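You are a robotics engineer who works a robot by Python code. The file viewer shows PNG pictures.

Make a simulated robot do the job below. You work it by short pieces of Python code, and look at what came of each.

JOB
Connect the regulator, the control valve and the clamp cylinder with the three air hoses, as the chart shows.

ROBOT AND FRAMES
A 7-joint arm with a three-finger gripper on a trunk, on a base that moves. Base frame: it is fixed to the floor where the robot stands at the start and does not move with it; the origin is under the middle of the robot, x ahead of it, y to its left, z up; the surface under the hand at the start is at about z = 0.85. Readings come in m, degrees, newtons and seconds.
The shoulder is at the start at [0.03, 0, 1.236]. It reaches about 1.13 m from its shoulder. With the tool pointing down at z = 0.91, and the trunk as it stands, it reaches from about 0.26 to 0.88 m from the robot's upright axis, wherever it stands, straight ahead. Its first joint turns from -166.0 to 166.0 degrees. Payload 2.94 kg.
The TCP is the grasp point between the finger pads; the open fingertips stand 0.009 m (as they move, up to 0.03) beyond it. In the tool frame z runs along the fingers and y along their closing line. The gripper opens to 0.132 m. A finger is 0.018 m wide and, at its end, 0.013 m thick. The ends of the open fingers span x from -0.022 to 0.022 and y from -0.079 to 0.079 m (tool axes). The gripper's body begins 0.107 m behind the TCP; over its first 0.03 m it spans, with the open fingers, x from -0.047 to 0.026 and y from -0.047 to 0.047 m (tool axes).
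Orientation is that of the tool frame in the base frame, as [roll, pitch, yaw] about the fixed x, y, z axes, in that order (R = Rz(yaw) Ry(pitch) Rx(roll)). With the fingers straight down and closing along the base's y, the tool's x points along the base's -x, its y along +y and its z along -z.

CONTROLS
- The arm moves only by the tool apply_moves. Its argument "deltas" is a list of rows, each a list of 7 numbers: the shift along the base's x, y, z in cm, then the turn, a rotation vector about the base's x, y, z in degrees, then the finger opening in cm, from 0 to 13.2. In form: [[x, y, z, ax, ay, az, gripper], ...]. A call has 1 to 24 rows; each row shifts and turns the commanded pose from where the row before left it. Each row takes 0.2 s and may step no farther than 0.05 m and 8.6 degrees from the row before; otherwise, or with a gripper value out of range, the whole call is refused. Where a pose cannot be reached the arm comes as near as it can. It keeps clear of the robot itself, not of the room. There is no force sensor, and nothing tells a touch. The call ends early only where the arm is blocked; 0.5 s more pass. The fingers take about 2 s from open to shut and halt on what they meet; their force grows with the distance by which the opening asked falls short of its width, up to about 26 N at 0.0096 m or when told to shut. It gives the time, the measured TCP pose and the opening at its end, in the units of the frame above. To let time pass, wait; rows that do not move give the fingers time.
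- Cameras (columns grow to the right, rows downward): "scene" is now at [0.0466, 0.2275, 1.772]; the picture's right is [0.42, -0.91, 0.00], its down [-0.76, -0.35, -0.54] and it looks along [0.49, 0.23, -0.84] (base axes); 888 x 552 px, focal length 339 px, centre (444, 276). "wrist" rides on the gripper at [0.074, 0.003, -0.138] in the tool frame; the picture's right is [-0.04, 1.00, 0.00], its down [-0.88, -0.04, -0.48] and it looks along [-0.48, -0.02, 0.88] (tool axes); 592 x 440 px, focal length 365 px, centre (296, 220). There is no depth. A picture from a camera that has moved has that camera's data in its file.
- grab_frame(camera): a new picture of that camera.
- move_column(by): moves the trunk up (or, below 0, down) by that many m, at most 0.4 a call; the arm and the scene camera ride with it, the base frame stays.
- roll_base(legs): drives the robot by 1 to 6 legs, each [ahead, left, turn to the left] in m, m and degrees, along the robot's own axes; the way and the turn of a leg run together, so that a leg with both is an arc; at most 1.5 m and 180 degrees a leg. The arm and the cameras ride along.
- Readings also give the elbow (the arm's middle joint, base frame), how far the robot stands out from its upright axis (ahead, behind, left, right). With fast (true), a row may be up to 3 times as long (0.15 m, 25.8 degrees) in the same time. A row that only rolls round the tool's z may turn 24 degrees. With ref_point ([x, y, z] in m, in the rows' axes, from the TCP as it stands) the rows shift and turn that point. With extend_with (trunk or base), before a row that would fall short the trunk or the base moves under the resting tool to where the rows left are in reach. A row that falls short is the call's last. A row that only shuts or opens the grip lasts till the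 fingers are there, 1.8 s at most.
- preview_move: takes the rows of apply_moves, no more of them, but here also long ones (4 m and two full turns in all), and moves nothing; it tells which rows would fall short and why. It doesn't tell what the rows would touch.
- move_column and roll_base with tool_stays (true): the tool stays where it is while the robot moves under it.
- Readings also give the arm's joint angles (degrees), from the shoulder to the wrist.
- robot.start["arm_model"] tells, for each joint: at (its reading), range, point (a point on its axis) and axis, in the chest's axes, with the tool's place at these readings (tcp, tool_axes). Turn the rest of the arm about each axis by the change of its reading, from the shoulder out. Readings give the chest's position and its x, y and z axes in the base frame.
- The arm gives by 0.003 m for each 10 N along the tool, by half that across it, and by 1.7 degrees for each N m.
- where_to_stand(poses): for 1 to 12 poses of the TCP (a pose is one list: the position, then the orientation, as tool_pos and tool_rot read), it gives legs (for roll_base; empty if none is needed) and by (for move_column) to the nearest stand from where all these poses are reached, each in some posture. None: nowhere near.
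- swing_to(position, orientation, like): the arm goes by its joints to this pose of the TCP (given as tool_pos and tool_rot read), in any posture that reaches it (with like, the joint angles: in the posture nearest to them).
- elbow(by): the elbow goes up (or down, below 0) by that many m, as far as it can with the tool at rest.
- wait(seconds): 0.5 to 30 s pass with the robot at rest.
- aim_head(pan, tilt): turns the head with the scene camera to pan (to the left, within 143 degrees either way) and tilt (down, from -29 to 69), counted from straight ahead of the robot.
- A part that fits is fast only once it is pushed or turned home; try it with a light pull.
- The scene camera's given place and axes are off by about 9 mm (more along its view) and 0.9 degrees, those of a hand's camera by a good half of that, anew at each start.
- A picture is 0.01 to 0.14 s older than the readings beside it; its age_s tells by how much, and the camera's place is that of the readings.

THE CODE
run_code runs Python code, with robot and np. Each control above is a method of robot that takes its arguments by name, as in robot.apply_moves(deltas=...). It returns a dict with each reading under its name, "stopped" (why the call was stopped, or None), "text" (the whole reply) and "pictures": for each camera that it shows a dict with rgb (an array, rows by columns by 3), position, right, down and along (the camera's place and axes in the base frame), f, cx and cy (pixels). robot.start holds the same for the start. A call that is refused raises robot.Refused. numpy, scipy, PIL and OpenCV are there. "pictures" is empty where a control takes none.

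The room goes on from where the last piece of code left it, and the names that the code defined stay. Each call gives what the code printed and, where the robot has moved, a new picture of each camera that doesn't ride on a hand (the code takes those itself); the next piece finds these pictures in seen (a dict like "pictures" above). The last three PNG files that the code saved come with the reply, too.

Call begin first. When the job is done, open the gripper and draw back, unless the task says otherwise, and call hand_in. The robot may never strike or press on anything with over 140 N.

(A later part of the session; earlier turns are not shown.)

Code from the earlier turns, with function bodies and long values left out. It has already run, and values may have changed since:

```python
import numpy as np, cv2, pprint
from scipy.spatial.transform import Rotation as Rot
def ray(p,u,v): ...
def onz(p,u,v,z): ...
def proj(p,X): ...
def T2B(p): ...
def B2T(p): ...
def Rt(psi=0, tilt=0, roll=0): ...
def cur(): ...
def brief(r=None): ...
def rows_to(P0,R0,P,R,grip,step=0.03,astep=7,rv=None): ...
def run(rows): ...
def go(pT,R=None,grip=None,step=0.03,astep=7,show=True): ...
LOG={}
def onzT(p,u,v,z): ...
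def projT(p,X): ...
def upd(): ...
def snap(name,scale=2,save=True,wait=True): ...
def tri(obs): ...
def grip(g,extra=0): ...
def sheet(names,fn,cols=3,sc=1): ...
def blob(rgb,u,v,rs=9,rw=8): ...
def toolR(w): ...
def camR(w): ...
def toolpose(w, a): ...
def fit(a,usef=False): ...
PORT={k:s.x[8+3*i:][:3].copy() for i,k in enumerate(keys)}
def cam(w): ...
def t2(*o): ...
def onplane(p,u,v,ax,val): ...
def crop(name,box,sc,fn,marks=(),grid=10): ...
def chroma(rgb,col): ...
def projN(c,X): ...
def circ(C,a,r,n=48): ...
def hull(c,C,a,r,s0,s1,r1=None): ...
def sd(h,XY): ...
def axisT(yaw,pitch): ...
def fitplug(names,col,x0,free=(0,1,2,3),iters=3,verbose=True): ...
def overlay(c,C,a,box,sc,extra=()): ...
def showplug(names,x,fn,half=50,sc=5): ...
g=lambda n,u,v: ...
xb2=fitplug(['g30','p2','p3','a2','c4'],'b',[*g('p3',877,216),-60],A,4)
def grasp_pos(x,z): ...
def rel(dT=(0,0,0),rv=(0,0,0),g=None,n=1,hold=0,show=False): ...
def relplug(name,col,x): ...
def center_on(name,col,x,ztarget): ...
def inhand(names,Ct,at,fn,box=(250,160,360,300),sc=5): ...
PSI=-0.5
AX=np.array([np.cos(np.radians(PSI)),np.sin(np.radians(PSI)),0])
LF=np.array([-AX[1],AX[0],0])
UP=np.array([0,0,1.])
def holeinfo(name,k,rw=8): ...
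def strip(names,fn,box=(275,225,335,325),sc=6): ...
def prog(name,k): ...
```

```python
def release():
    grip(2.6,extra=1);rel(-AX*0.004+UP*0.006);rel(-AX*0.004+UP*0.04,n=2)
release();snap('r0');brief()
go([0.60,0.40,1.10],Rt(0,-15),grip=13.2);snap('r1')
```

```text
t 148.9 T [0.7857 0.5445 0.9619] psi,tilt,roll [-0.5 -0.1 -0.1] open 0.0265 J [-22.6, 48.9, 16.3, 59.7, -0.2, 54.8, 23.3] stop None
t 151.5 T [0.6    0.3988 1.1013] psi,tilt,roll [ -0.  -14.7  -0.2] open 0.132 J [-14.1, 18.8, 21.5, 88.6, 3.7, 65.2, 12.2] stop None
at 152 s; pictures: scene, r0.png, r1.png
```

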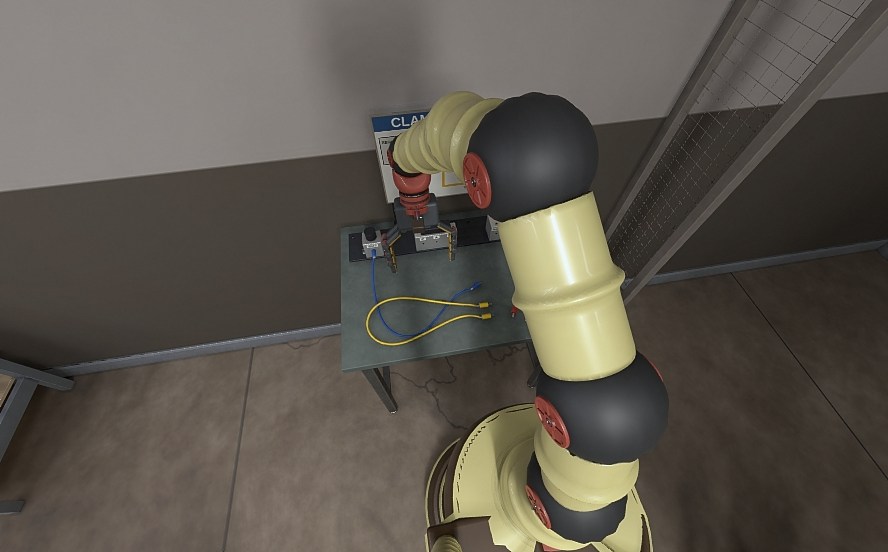

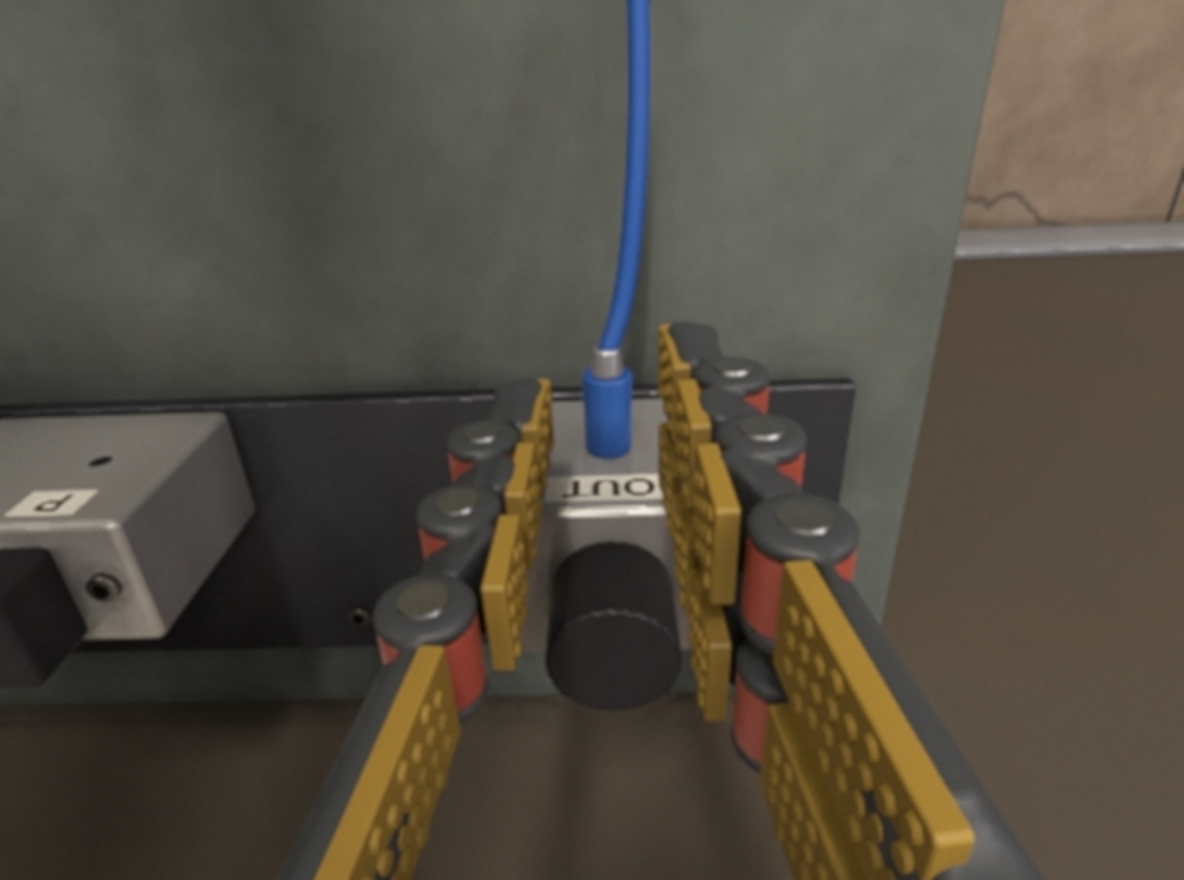

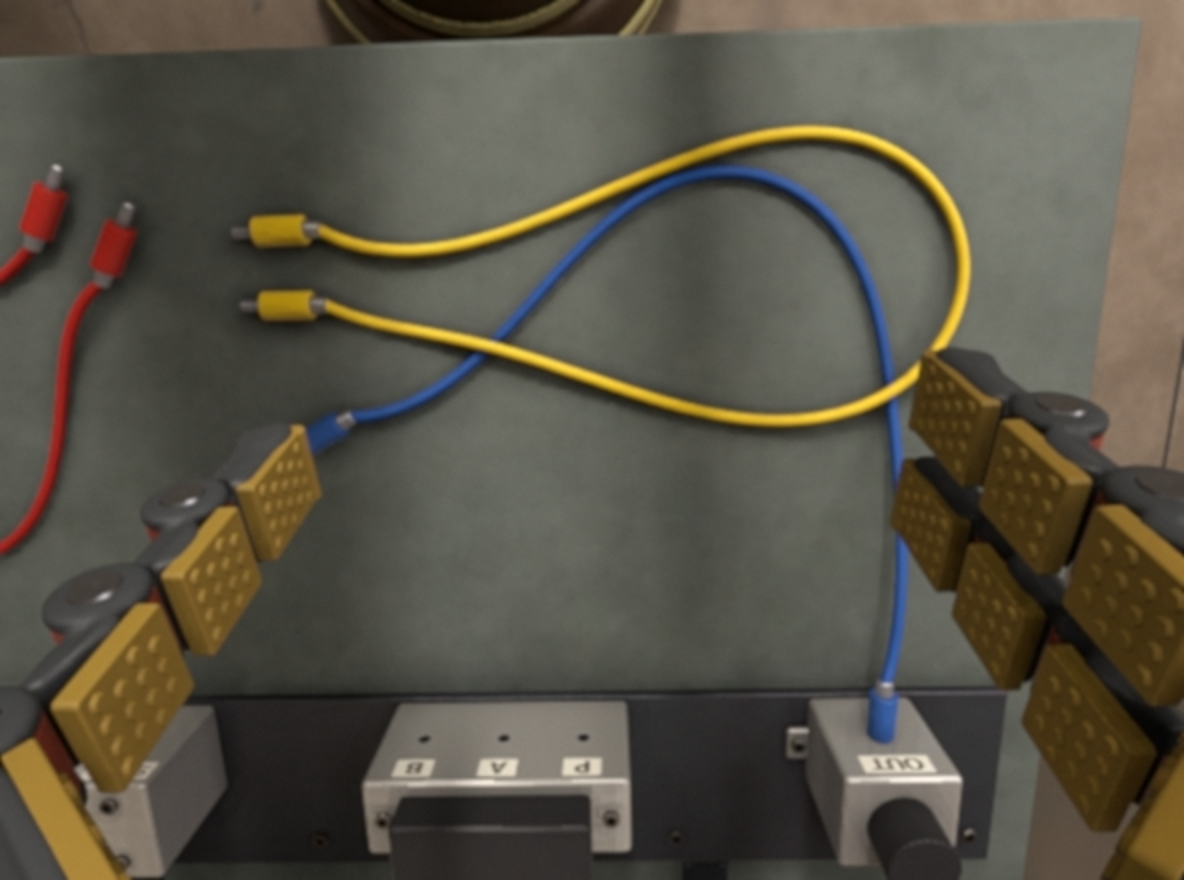

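```python
def hover(x,col,tag,op=2.8):
    go(grasp_pos(x,0.95),Rt(x[3],0),grip=op,show=False)
    go(grasp_pos(x,0.91),Rt(x[3],0),show=False)
    snap(tag+'a',save=False);d,rv,y=center_on(tag+'a',col,x,0.897);rel(d,rv,n=2)
    snap(tag+'b');d,rv,y=center_on(tag+'b',col,y,0.897);brief()
    return y
def lower(y,col,tag):
    d,rv,y=center_on(tag+'b',col,y,0.885);rel(d,(0,0,rv[2]),n=2)
    snap(tag+'c',save=False);d,rv,y=center_on(tag+'c',col,y,0.8782);rel(d,(0,0,rv[2]),n=2)
    snap(tag+'d',save=False);y,Ct=relplug(tag+'d',col,y);brief()
    return y
def close(tag):
    grip(0,extra=3);snap(tag+'e',save=False);brief()
    rel((0,0,0.004));rel((0,0,0.014),n=2);snap(tag+'f',save=False);brief()
    inhand([tag+'d',tag+'e',tag+'f'],[-0.0124,0.0004,0.0217],[-1,0,0],'o.png',box=(265,160,345,300),sc=6)
y=hover(xb2,'b','b2')
y=lower(y,'b','b2')
inhand(['b2d'],[-0.0124,0.0004,0.0217],[-1,0,0],'o.png',box=(235,140,375,300),sc=5)
```

```text
b2a plug [  0.6453   0.2372   0.8585 -61.9473] in tool mm [-13.17  -0.16  52.47] yaw -0.38 P [0.6391 0.2488 0.911 ]
 move mm [  0.5  -2.2 -14. ] rv [ 0.    0.04 -0.38]
b2b plug [  0.6449   0.2389   0.8585 -62.4118] in tool mm [-9.97  1.09 36.92] yaw -0.36 P [0.6392 0.2472 0.8954]
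 move mm [0.1 1.1 1.6] rv [ 0.11  0.09 -0.36]
t 157.7 T [0.6401 0.2465 0.8954] psi,tilt,roll [-62.    0.2   0. ] open 0.0275 J [0.6, 27.4, 33.5, 91.0, 0.0, 27.8, 61.5] stop None
b2b plug [  0.6449   0.2389   0.8585 -62.4118] in tool mm [-9.97  1.09 36.92] yaw -0.36 P [0.6392 0.2472 0.8954]
 move mm [  0.1   1.1 -10.4] rv [ 0.11  0.09 -0.36]
b2c plug [  0.6449   0.2375   0.8585 -62.2502] in tool mm [-11.08   0.78  26.98] yaw 0.31 P [0.6391 0.2471 0.8855]
 move mm [ 0.1 -0.1 -7.3] rv [ 0.17 -0.04  0.31]
b2d plug [  0.6459   0.2372   0.8585 -61.8332] in tool mm [-10.99   0.36  21.27] yaw 0.24 P [0.6404 0.2468 0.8797]
t 160.3 T [0.6409 0.2459 0.8802] psi,tilt,roll [-62.    0.1  -0. ] open 0.0275 J [0.5, 29.1, 34.0, 90.0, -0.2, 26.5, 61.8] stop None
at 160 s; pictures: scene, b2b.png, o.png
```

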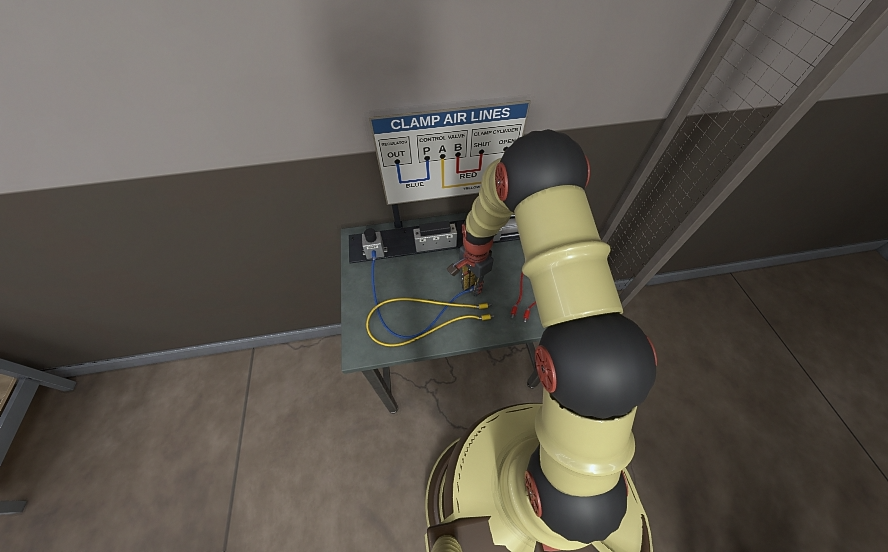

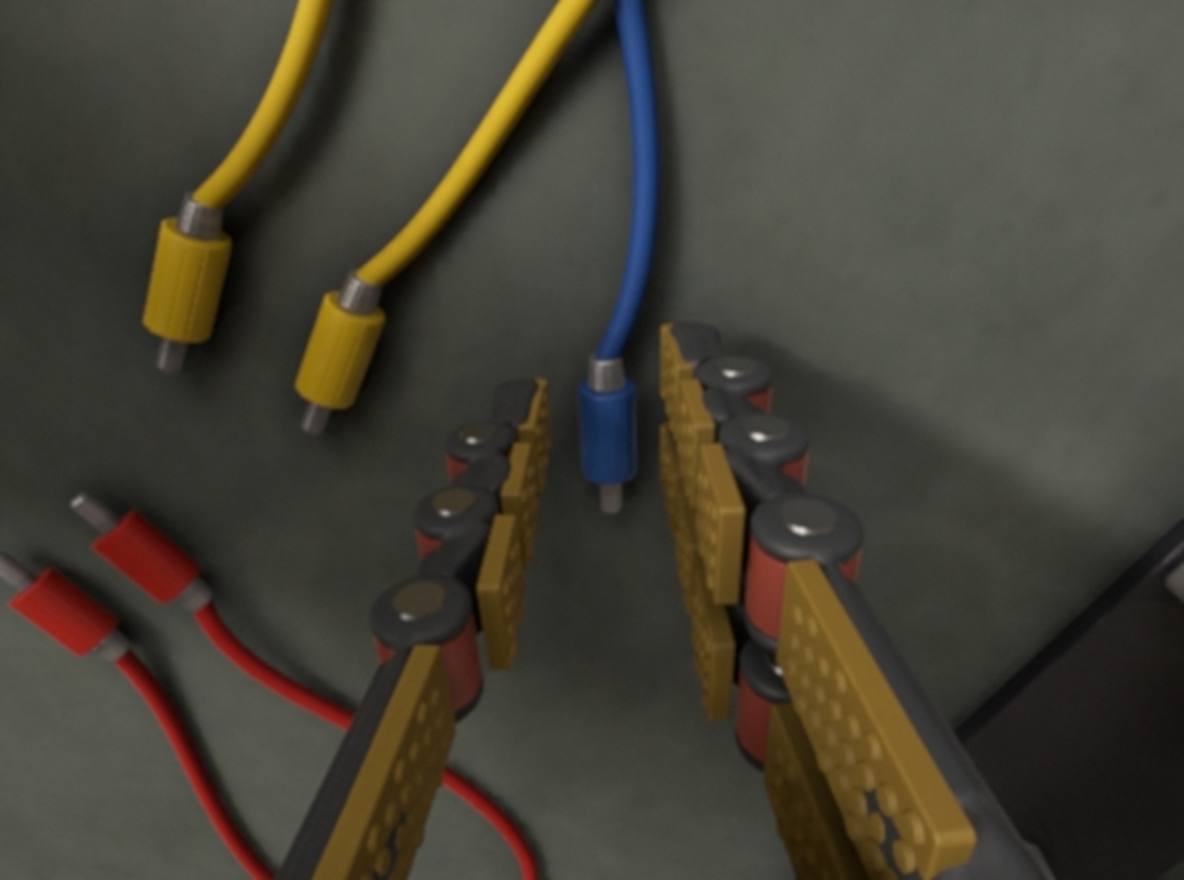

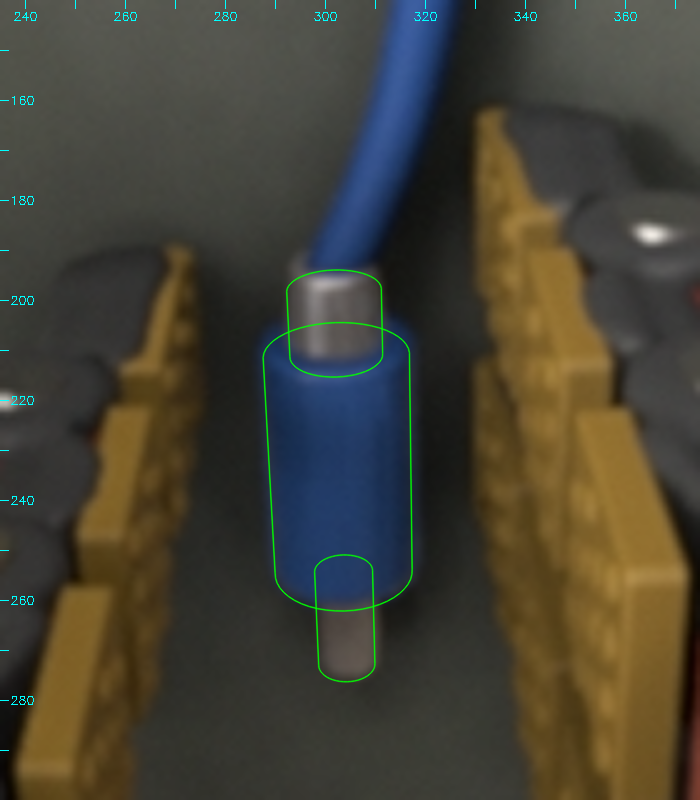

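```python
close('b2')
print(B2T(cam('b2e')['P']))
```

```text
t 162.4 T [0.6401 0.2461 0.8778] psi,tilt,roll [-62.    0.1  -0. ] open 0.0147 J [0.5, 29.2, 34.0, 90.0, -0.3, 26.5, 61.9] stop None
t 164.4 T [0.6404 0.2467 0.8966] psi,tilt,roll [-62.    0.1  -0. ] open 0.0147 J [0.5, 27.4, 33.5, 90.9, -0.3, 27.9, 61.9] stop None
[0.6389 0.247  0.8784]
at 164 s; pictures: scene, o.png
```

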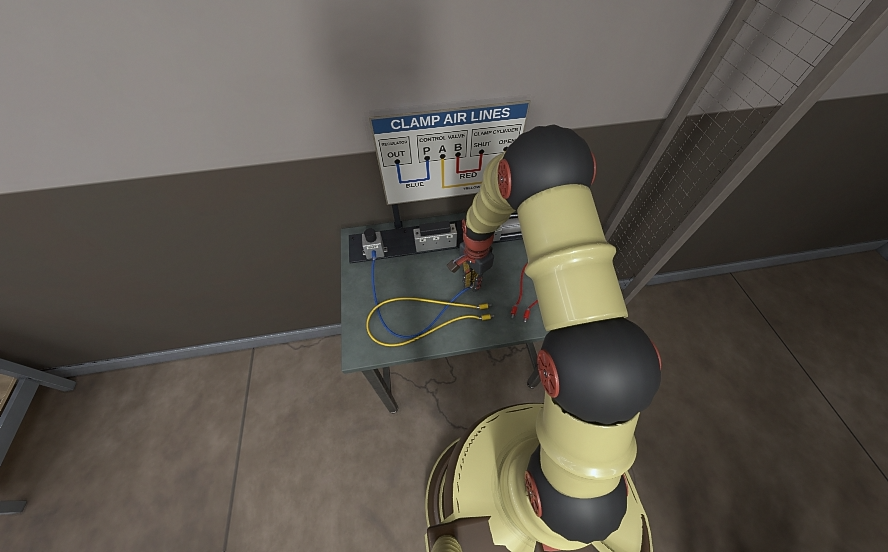

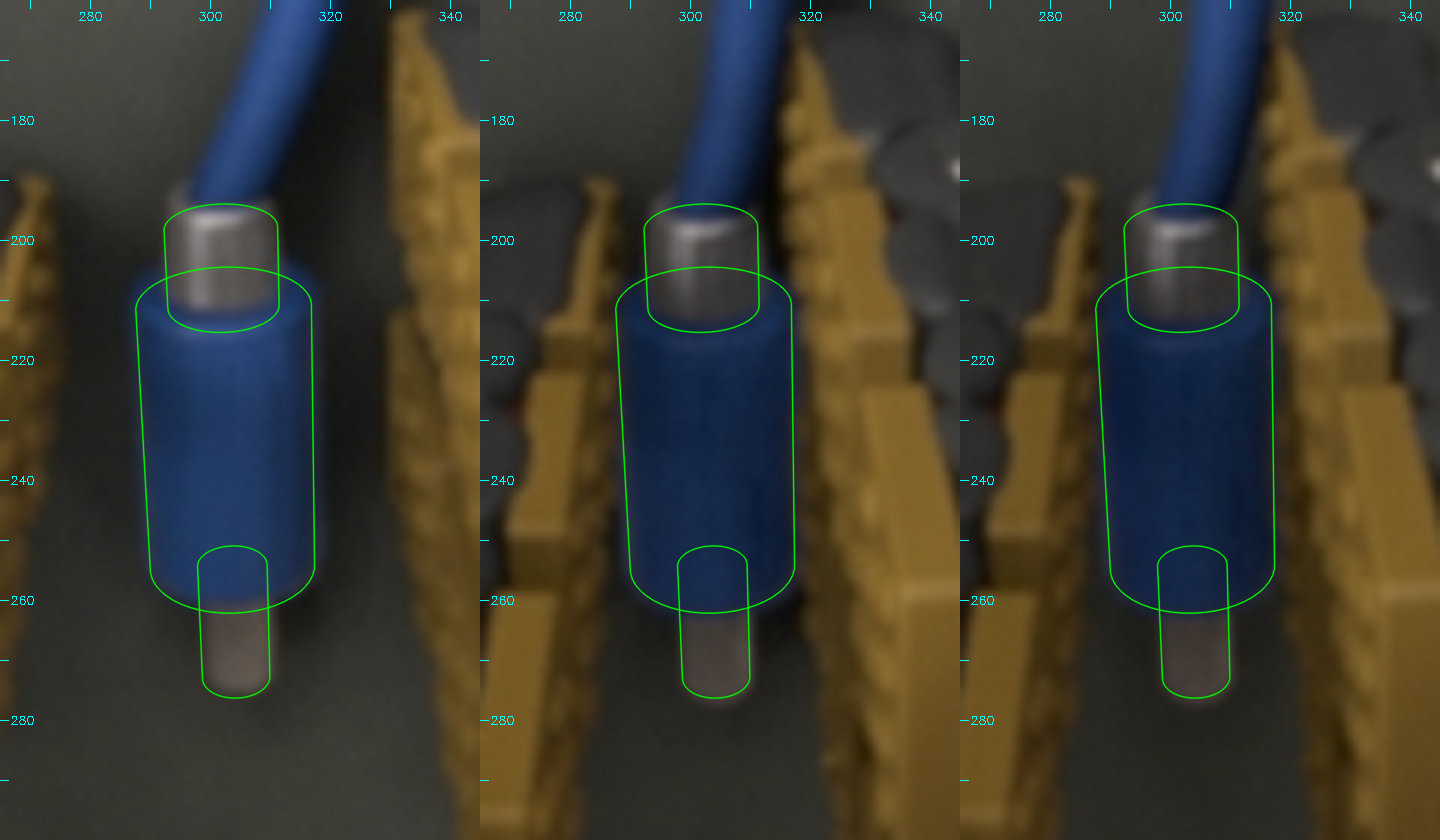

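```python
ZH=0.0212;YH=0.0004
def approach(k,tag,yh=YH,zh=ZH,xend=-0.0425):
    # from about 70 mm off
    zs=[]
    for i,xt in enumerate([-0.060,-0.052,-0.046,xend,None]):
        nm=tag+'m%d'%i;snap(nm,save=False);Xi=holeinfo(nm,k)
        if xt is None: break
        gz=[1,0.6,0.5,0.4][i];gy=[1,0.8,0.7,0.7][i]
        rv=B2T(Rot.from_matrix(Rt(PSI,0)@cam(nm)['R'].T).as_rotvec(degrees=True))*(0.8 if i==0 else 0)
        rel(AX*(xt-Xi[0])+LF*(Xi[1]-yh)*gy-UP*(Xi[2]-zh)*gz,rv,n=2 if i==0 else 1)
    return Xi
def before(k,dist=0.072): 
    return PORT[k]-AX*dist+UP*ZH-LF*YH
go([0.655,0.27,0.917],Rt(-52,0),step=0.015,show=False)
go(before('P'),Rt(PSI,0),step=0.015,astep=5)
snap('b2g')
Xi=approach('P','b2')
inhand(['b2f','b2m3','b2m4'],[-0.0124,0.0004,0.0217],[-1,0,0],'o.png',box=(270,185,340,320),sc=7)
```

```text
t 168.4 T [0.7442 0.3779 0.916 ] psi,tilt,roll [-0.3  0.2  0.2] open 0.0147 J [-10.7, 39.2, 25.7, 74.0, 0.4, 40.5, 10.7] stop None
b2m0 px [307.11 323.  ] pose [-71.55   0.77  19.89] img [-71.46   1.01  19.97] P [0.7447 0.3785 0.9151] tilt 0.19
b2m1 px [305.54 306.93] pose [-59.49   0.17  20.67] img [-59.74   0.42  20.44] P [0.757  0.3793 0.9166] tilt -0.46
b2m2 px [305.23 295.88] pose [-51.89   0.17  20.75] img [-51.96   0.46  20.7 ] P [0.7646 0.3792 0.9166] tilt -0.45
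b2m3 px [304.62 286.6 ] pose [-45.82   0.84  21.61] img [-46.05   0.29  21.41] P [0.7706 0.3785 0.9175] tilt -0.48
b2m4 px [304.83 280.88] pose [-41.95   0.86  21.9 ] img [-42.3    0.51  21.62] P [0.7745 0.3785 0.9177] tilt -0.44
at 176 s; pictures: scene, b2g.png, o.png
```

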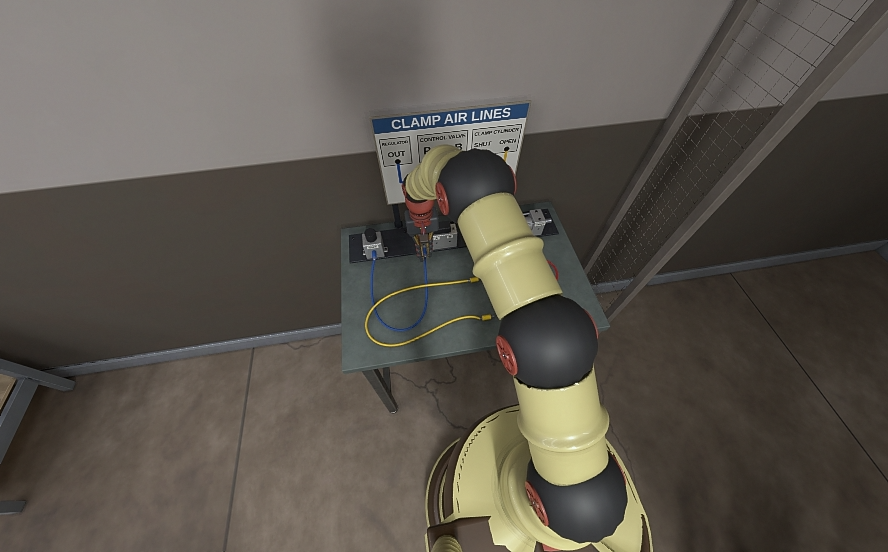

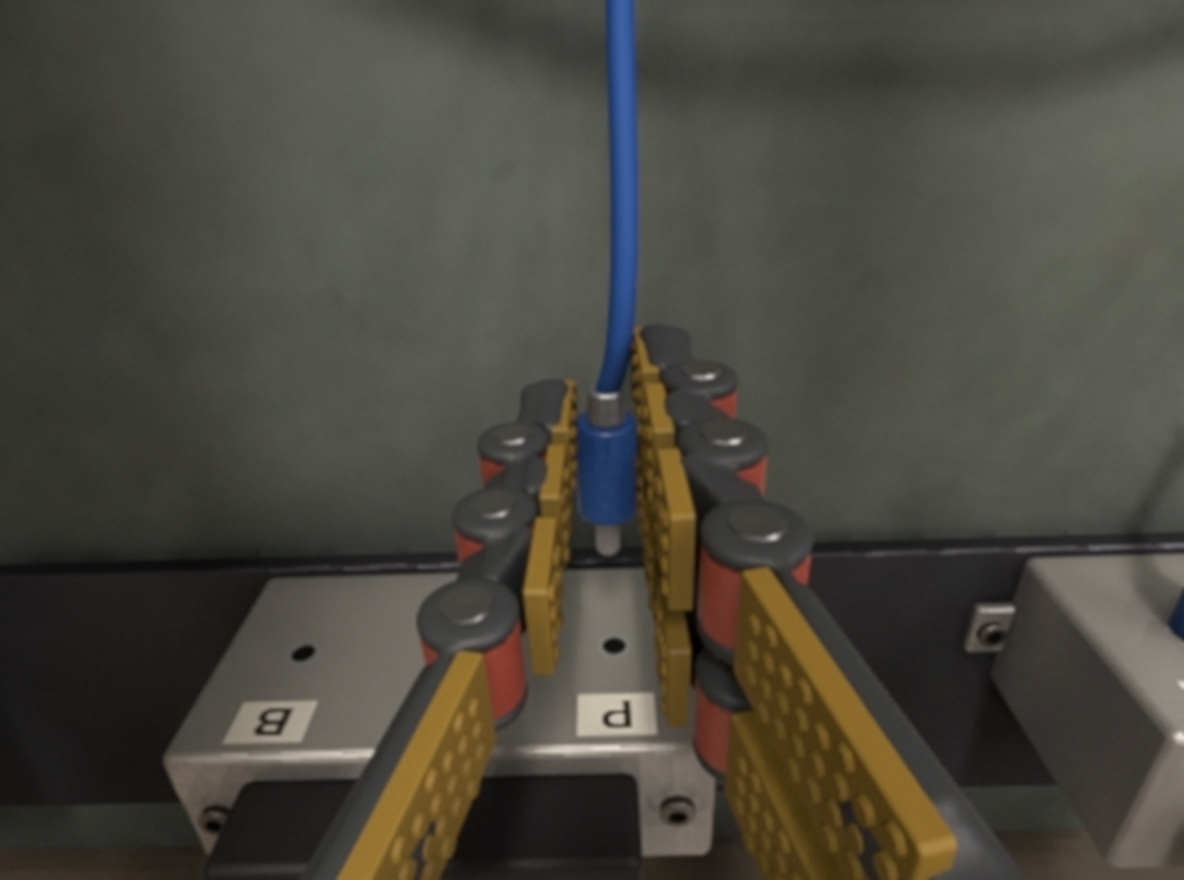

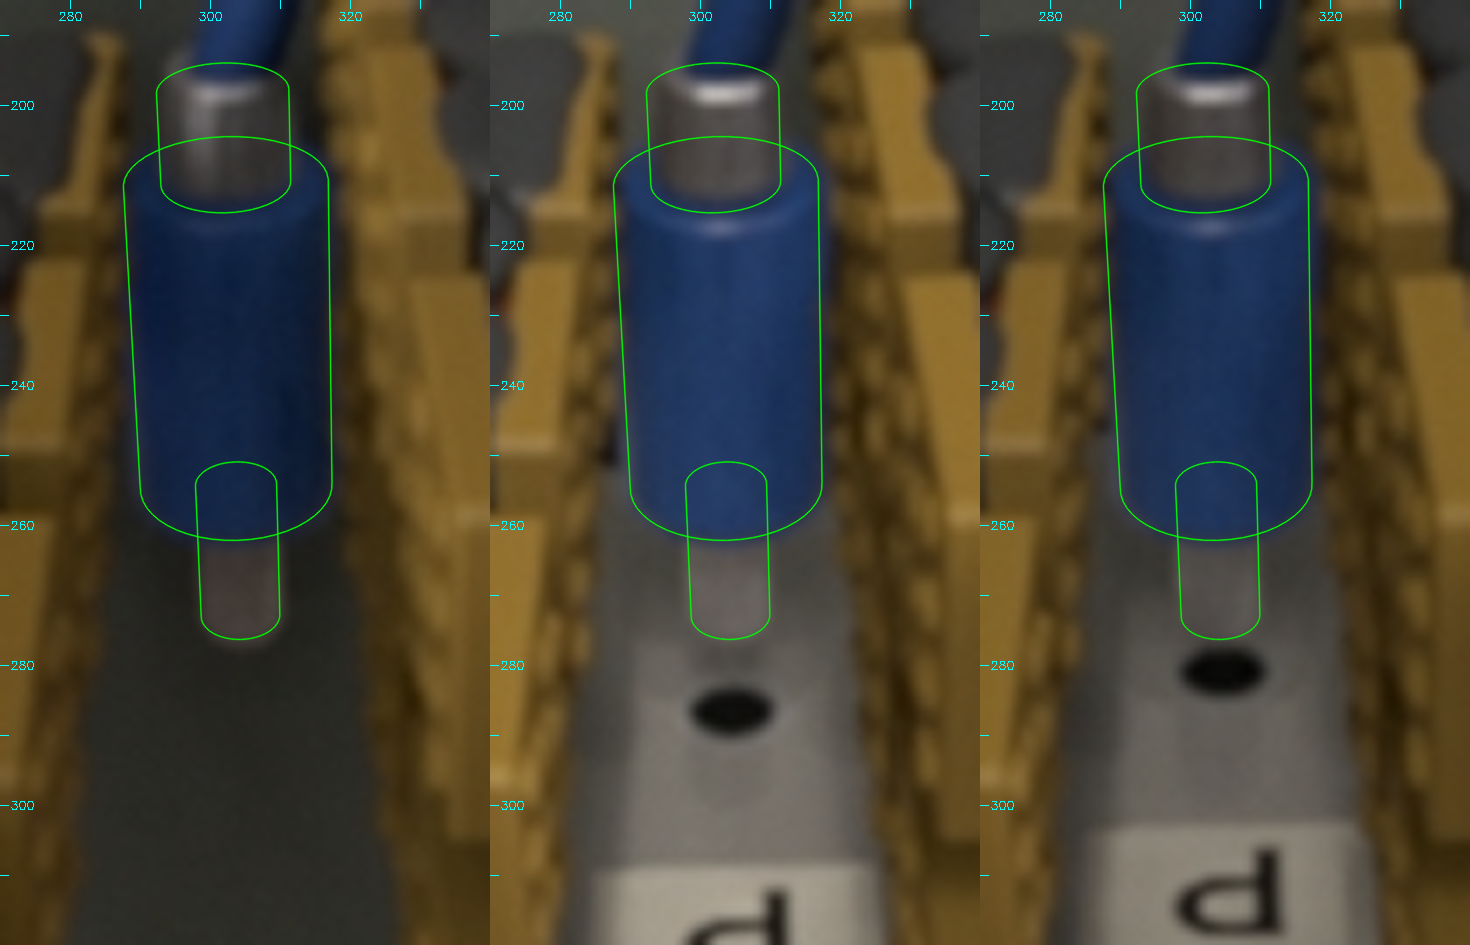

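```python
INS={'cmd':0}
def feed(k,tag,n,step=0.002):
    names=[]
    for i in range(n):
        rel(AX*step);INS['cmd']+=step*1000;nm=tag+'i%.1f'%INS['cmd'];snap(nm,save=False);print('cmd %.1f'%INS['cmd'],end=' ');prog(nm,k);names.append(nm)
    return names
rel(-UP*0.0003,(0,-0.35,0));snap('b2m5',save=False);Xi=holeinfo('b2m5','P');INS['cmd']=Xi[0]*1000
ns=feed('P','b2',5);strip(ns,'o.png',box=(275,185,335,325))
```

```text
b2m5 px [304.59 280.5 ] pose [-42.54   0.02  22.01] img [-42.43   0.38  22.1 ] P [0.7738 0.3793 0.9175] tilt -0.08
cmd -40.4 b2i-40.4 port in tool [-41.51   1.12  22.25] tilt -0.07 open 0.0147
cmd -38.4 b2i-38.4 port in tool [-38.98   0.68  23.27] tilt -0.0 open 0.0147
cmd -36.4 b2i-36.4 port in tool [-36.88   1.21  22.42] tilt -0.07 open 0.0147
cmd -34.4 b2i-34.4 port in tool [-37.58   1.14  23.21] tilt -0.23 open 0.0147
cmd -32.4 b2i-32.4 port in tool [-33.74   0.31  21.22] tilt -0.46 open 0.0147
at 184 s; pictures: scene, o.png
```

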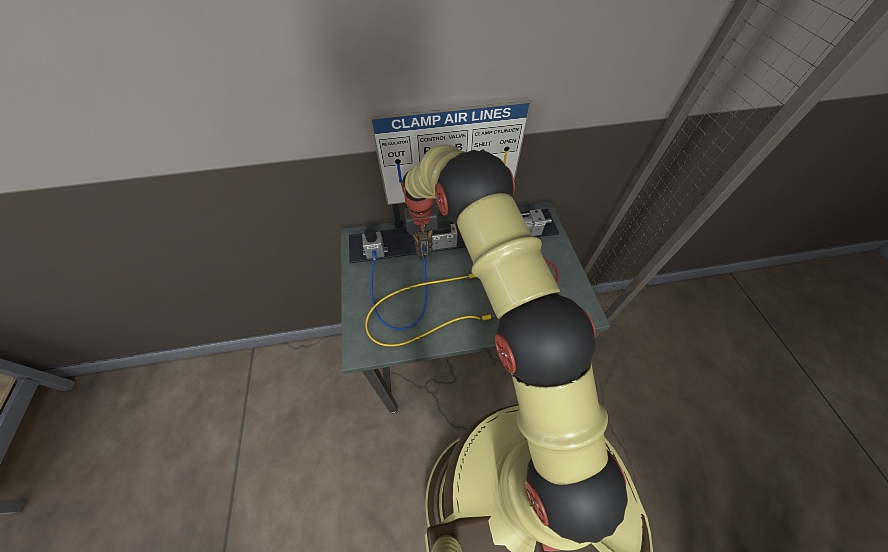

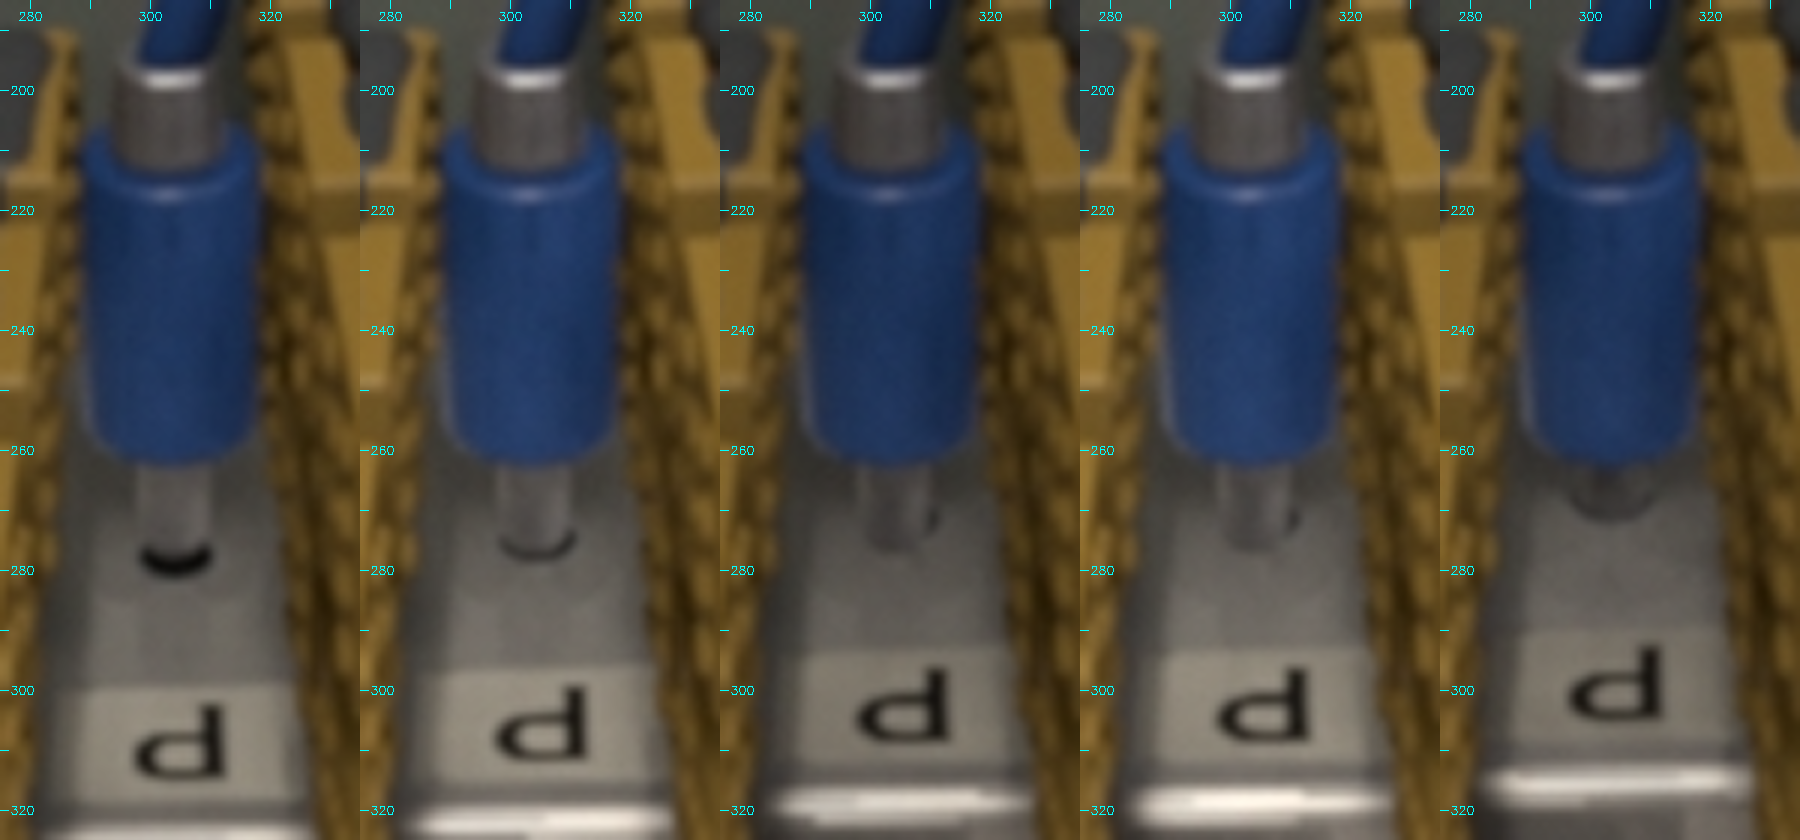

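```python
rel(-UP*0.0013+LF*0.0003)
ns=feed('P','b2',7);strip(ns[2:],'o.png',box=(275,185,335,325))
```

```text
cmd -30.4 b2i-30.4 port in tool [-31.84   0.98  21.32] tilt -0.14 open 0.0147
cmd -28.4 b2i-28.4 port in tool [-30.76   0.17  21.42] tilt -0.27 open 0.0147
cmd -26.4 b2i-26.4 port in tool [-29.77   0.28  21.19] tilt -0.45 open 0.0147
cmd -24.4 b2i-24.4 port in tool [-28.49   0.91  20.32] tilt -0.57 open 0.0147
cmd -22.4 b2i-22.4 port in tool [-25.9    0.15  20.75] tilt -0.52 open 0.0147
cmd -20.4 b2i-20.4 port in tool [-24.78   0.43  20.86] tilt -0.57 open 0.0147
cmd -18.4 b2i-18.4 port in tool [-24.48   0.7   21.48] tilt -0.56 open 0.0147
at 191 s; pictures: scene, o.png
```

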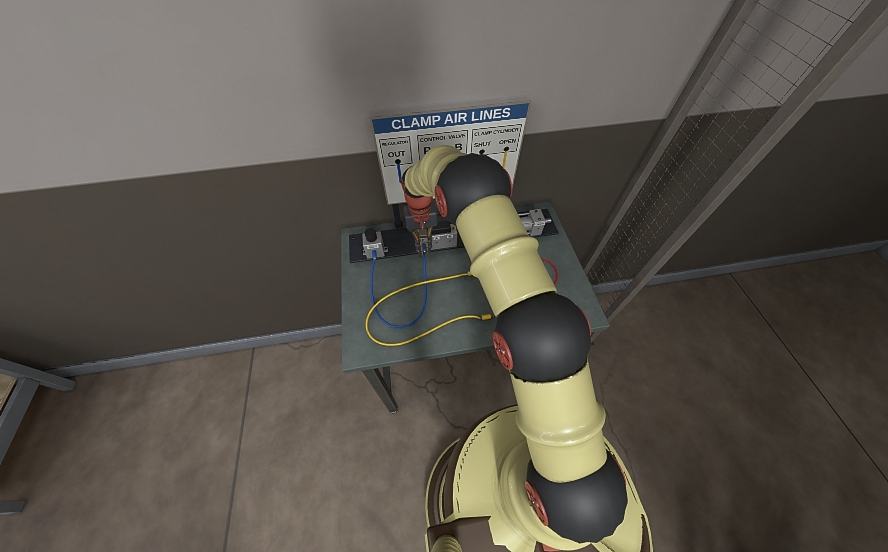

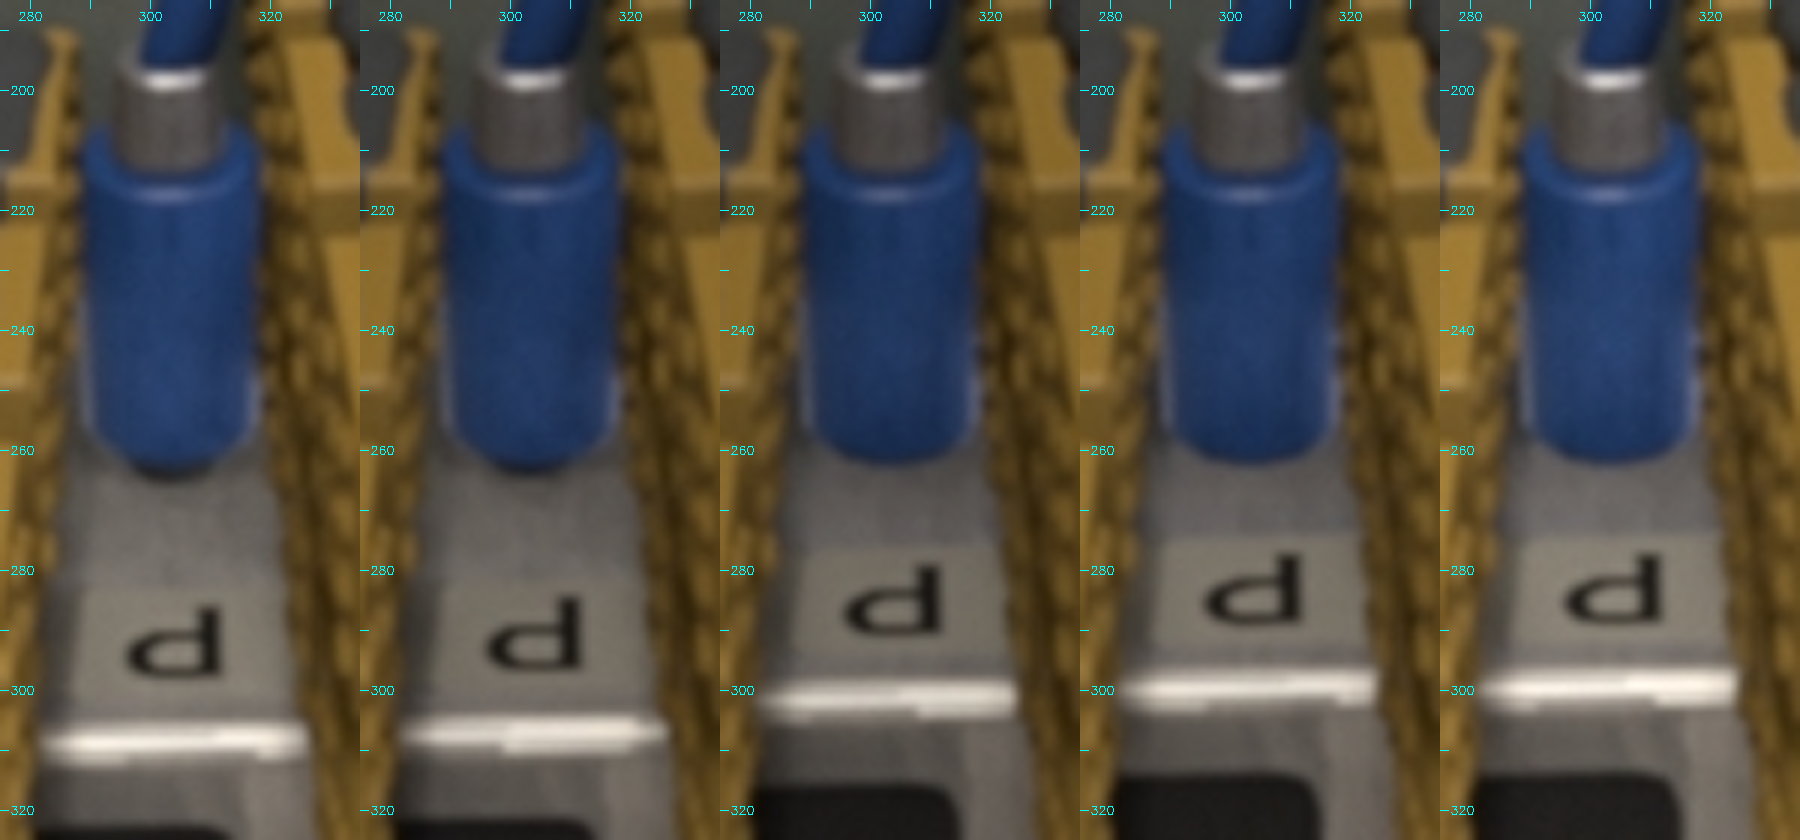

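```python
def pulltest(k,tag,seat=-24.6):
    snap(tag+'q0',save=False)
    rel(AX*(seat-INS['cmd'])/1000,n=2);snap(tag+'q1',save=False);prog(tag+'q1',k)
    rel(-AX*0.0025);snap(tag+'q2',save=False);prog(tag+'q2',k)
    rel(AX*0.003);snap(tag+'q3',save=False);prog(tag+'q3',k)
    strip([tag+'q%d'%i for i in range(4)],'o.png',box=(275,185,335,325))
pulltest('P','b2')
```

```text
b2q1 port in tool [-24.66   0.68  21.47] tilt -0.22 open 0.0147
b2q2 port in tool [-24.59   0.43  21.7 ] tilt 0.23 open 0.0147
b2q3 port in tool [-24.39   0.67  20.75] tilt 0.04 open 0.0147
at 195 s; pictures: scene, o.png
```

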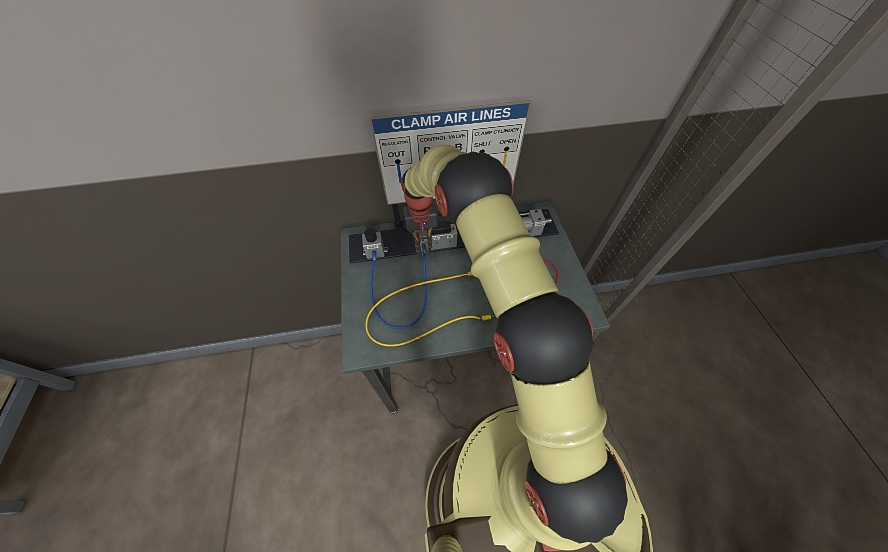

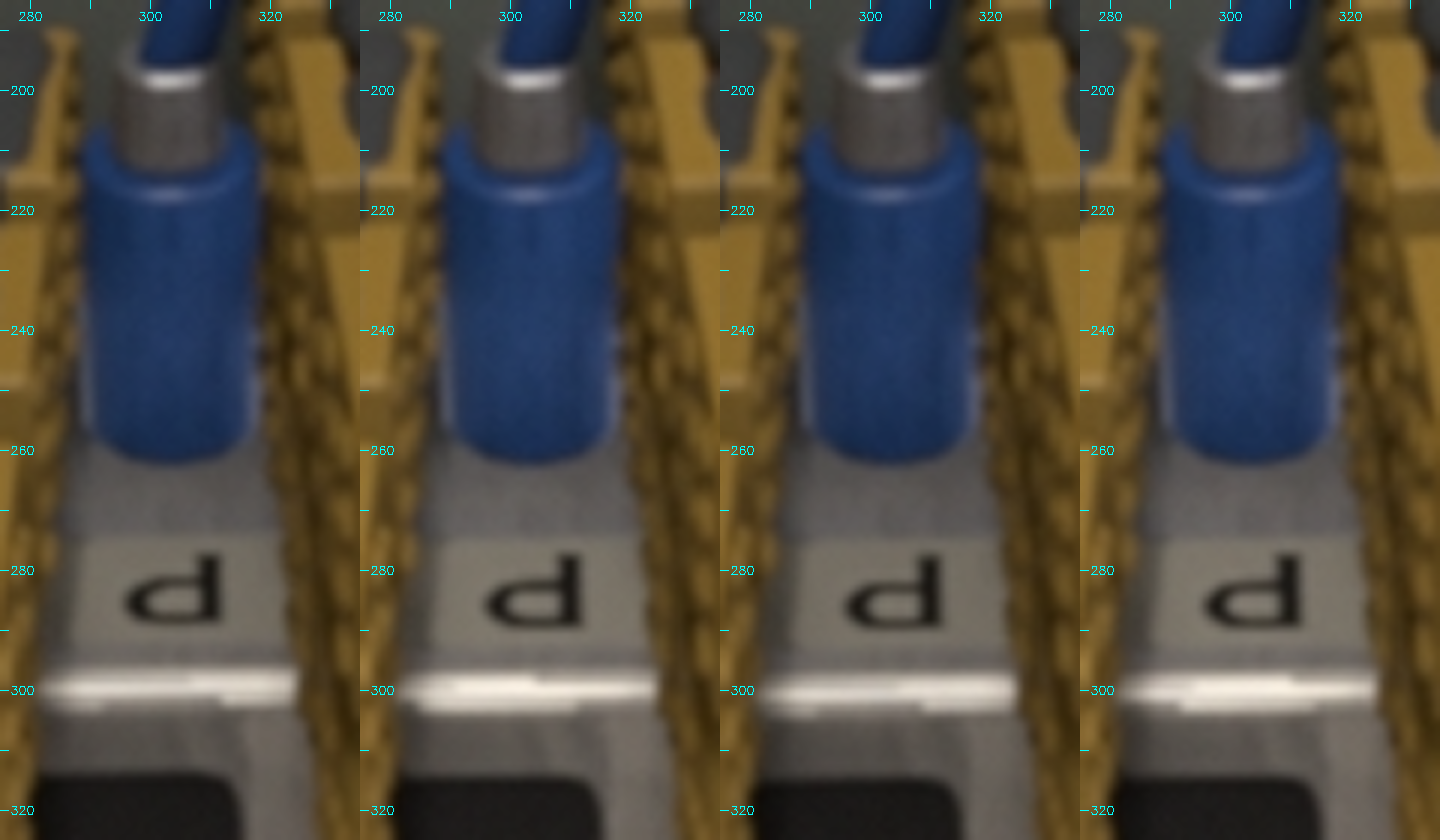

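```python
release();snap('r0',save=False);brief()
go([0.60,0.36,1.10],Rt(0,-15),grip=13.2);snap('r1')
go([0.62,0.20,1.05],Rt(0,-15));snap('r2')
```

```text
t 198.2 T [0.785  0.3779 0.9626] psi,tilt,roll [-0.4 -0.   0.1] open 0.0262 J [-10.2, 41.2, 21.5, 68.4, 0.1, 48.6, 10.5] stop None
t 200.7 T [0.599  0.3606 1.1027] psi,tilt,roll [ -0.3 -14.9  -0.3] open 0.132 J [-10.5, 17.6, 22.8, 89.6, 2.9, 64.4, 9.3] stop None
t 203.6 T [0.6199 0.1996 1.0484] psi,tilt,roll [  0.2 -15.1   0. ] open 0.132 J [4.9, 22.3, 24.8, 87.3, -1.5, 60.3, -4.2] stop None
at 204 s; pictures: scene, r1.png, r2.png
```

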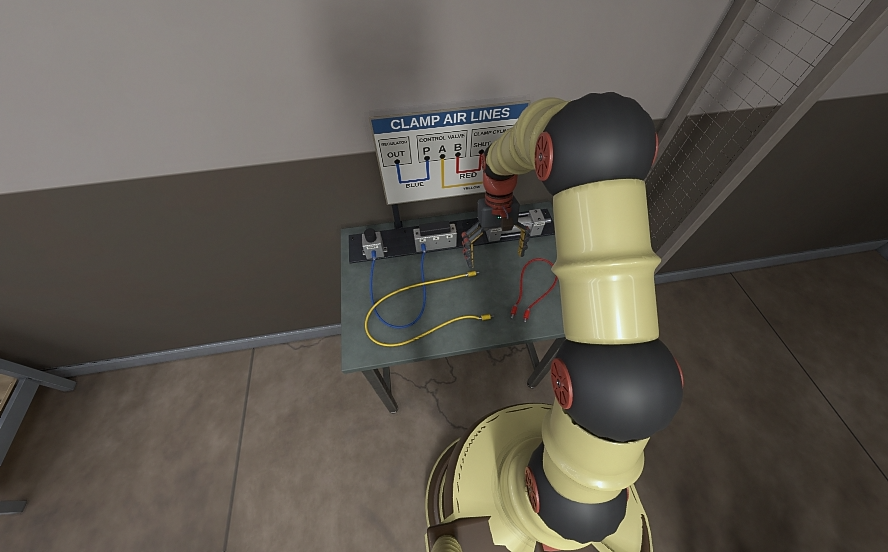

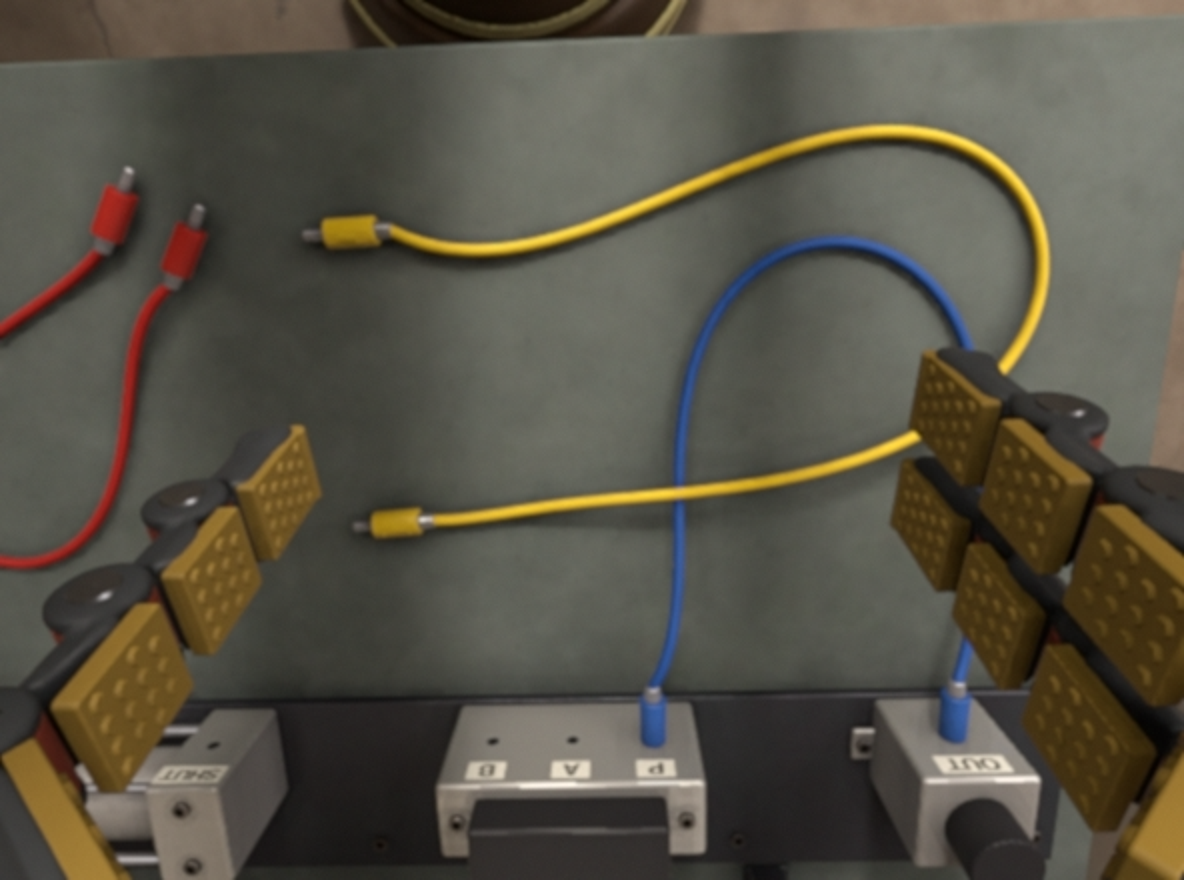

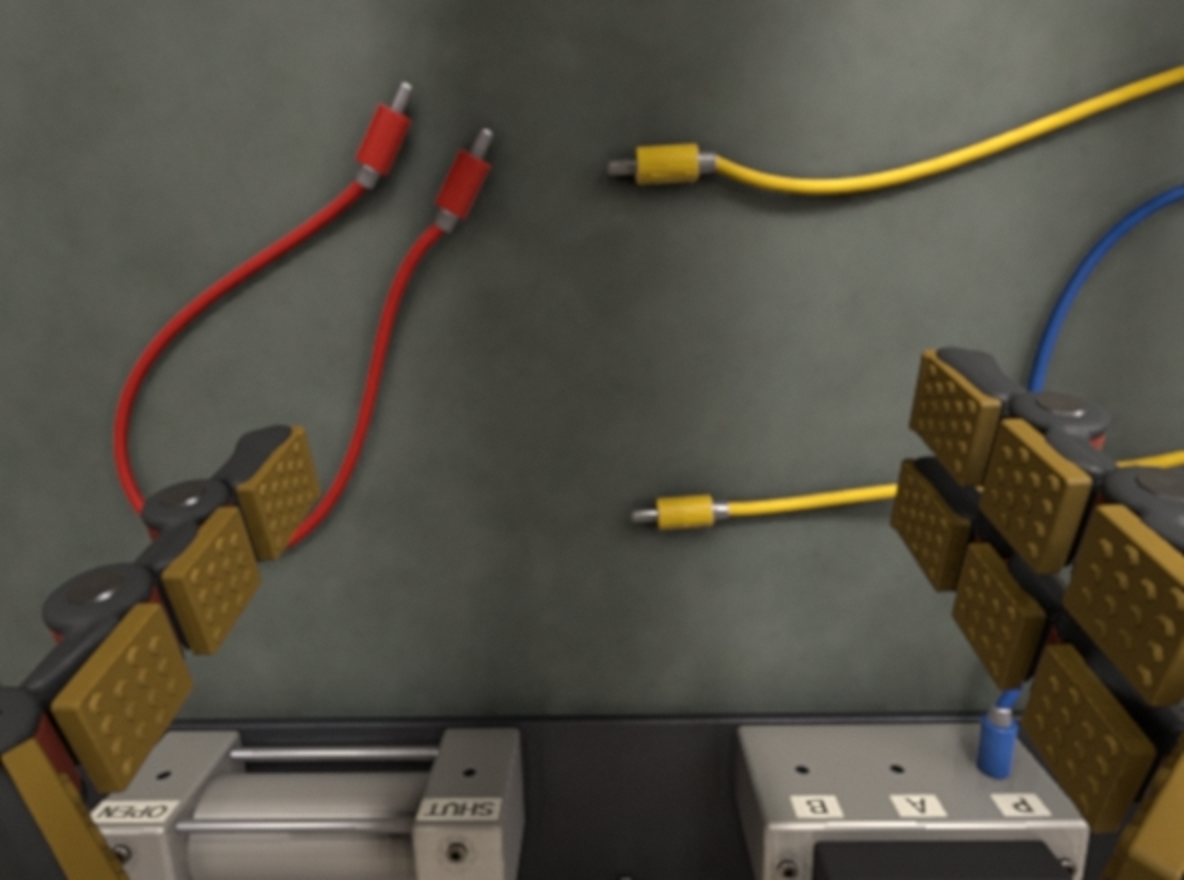

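```python
g=lambda n,u,v:onzT(cam(n),u/2,v/2,0.857)
x0=g('r2',685,512);print(x0)
go([0.70,0.235,0.93],Rt(0,20));snap('u1')
go([0.70,0.235,0.93],Rt(-45,0));snap('u2',save=False)
go([0.70,0.235,0.93],Rt(-88,0));snap('u3',save=False)
xy1=fitplug(['u1','u2','u3','r2'],'y',[*x0,-88],(0,1,2,3,4),4)
xx=fitplug(['u1'],'y',xy1[:5],(0,1,4),4)
showplug(['u1','u2','u3'],xy1,'o.png')
```

```text
[0.6974 0.2372 0.857 ]
t 205.8 T [0.6997 0.2353 0.9303] psi,tilt,roll [ 0.2 20.  -0.3] open 0.132 J [1.7, 20.3, 38.4, 93.5, 3.7, 7.6, -5.5] stop None
t 208.4 T [0.7001 0.2354 0.929 ] psi,tilt,roll [-45.4   0.2   0.3] open 0.132 J [1.6, 30.2, 30.5, 82.6, 0.2, 36.0, 43.7] stop None
t 210.6 T [0.6986 0.2345 0.9309] psi,tilt,roll [-88.2  -0.    0. ] open 0.132 J [1.7, 30.2, 30.5, 82.4, 0.2, 36.7, 86.3] stop None
y [  0.6965   0.2364   0.8586 -86.9024  -0.4733   0.0071   0.0252] rms 0.071
y [  0.6965   0.2363   0.8586 -86.9024  -0.1088   0.0071   0.0252] rms 0.057
at 211 s; pictures: scene, u1.png, o.png
```

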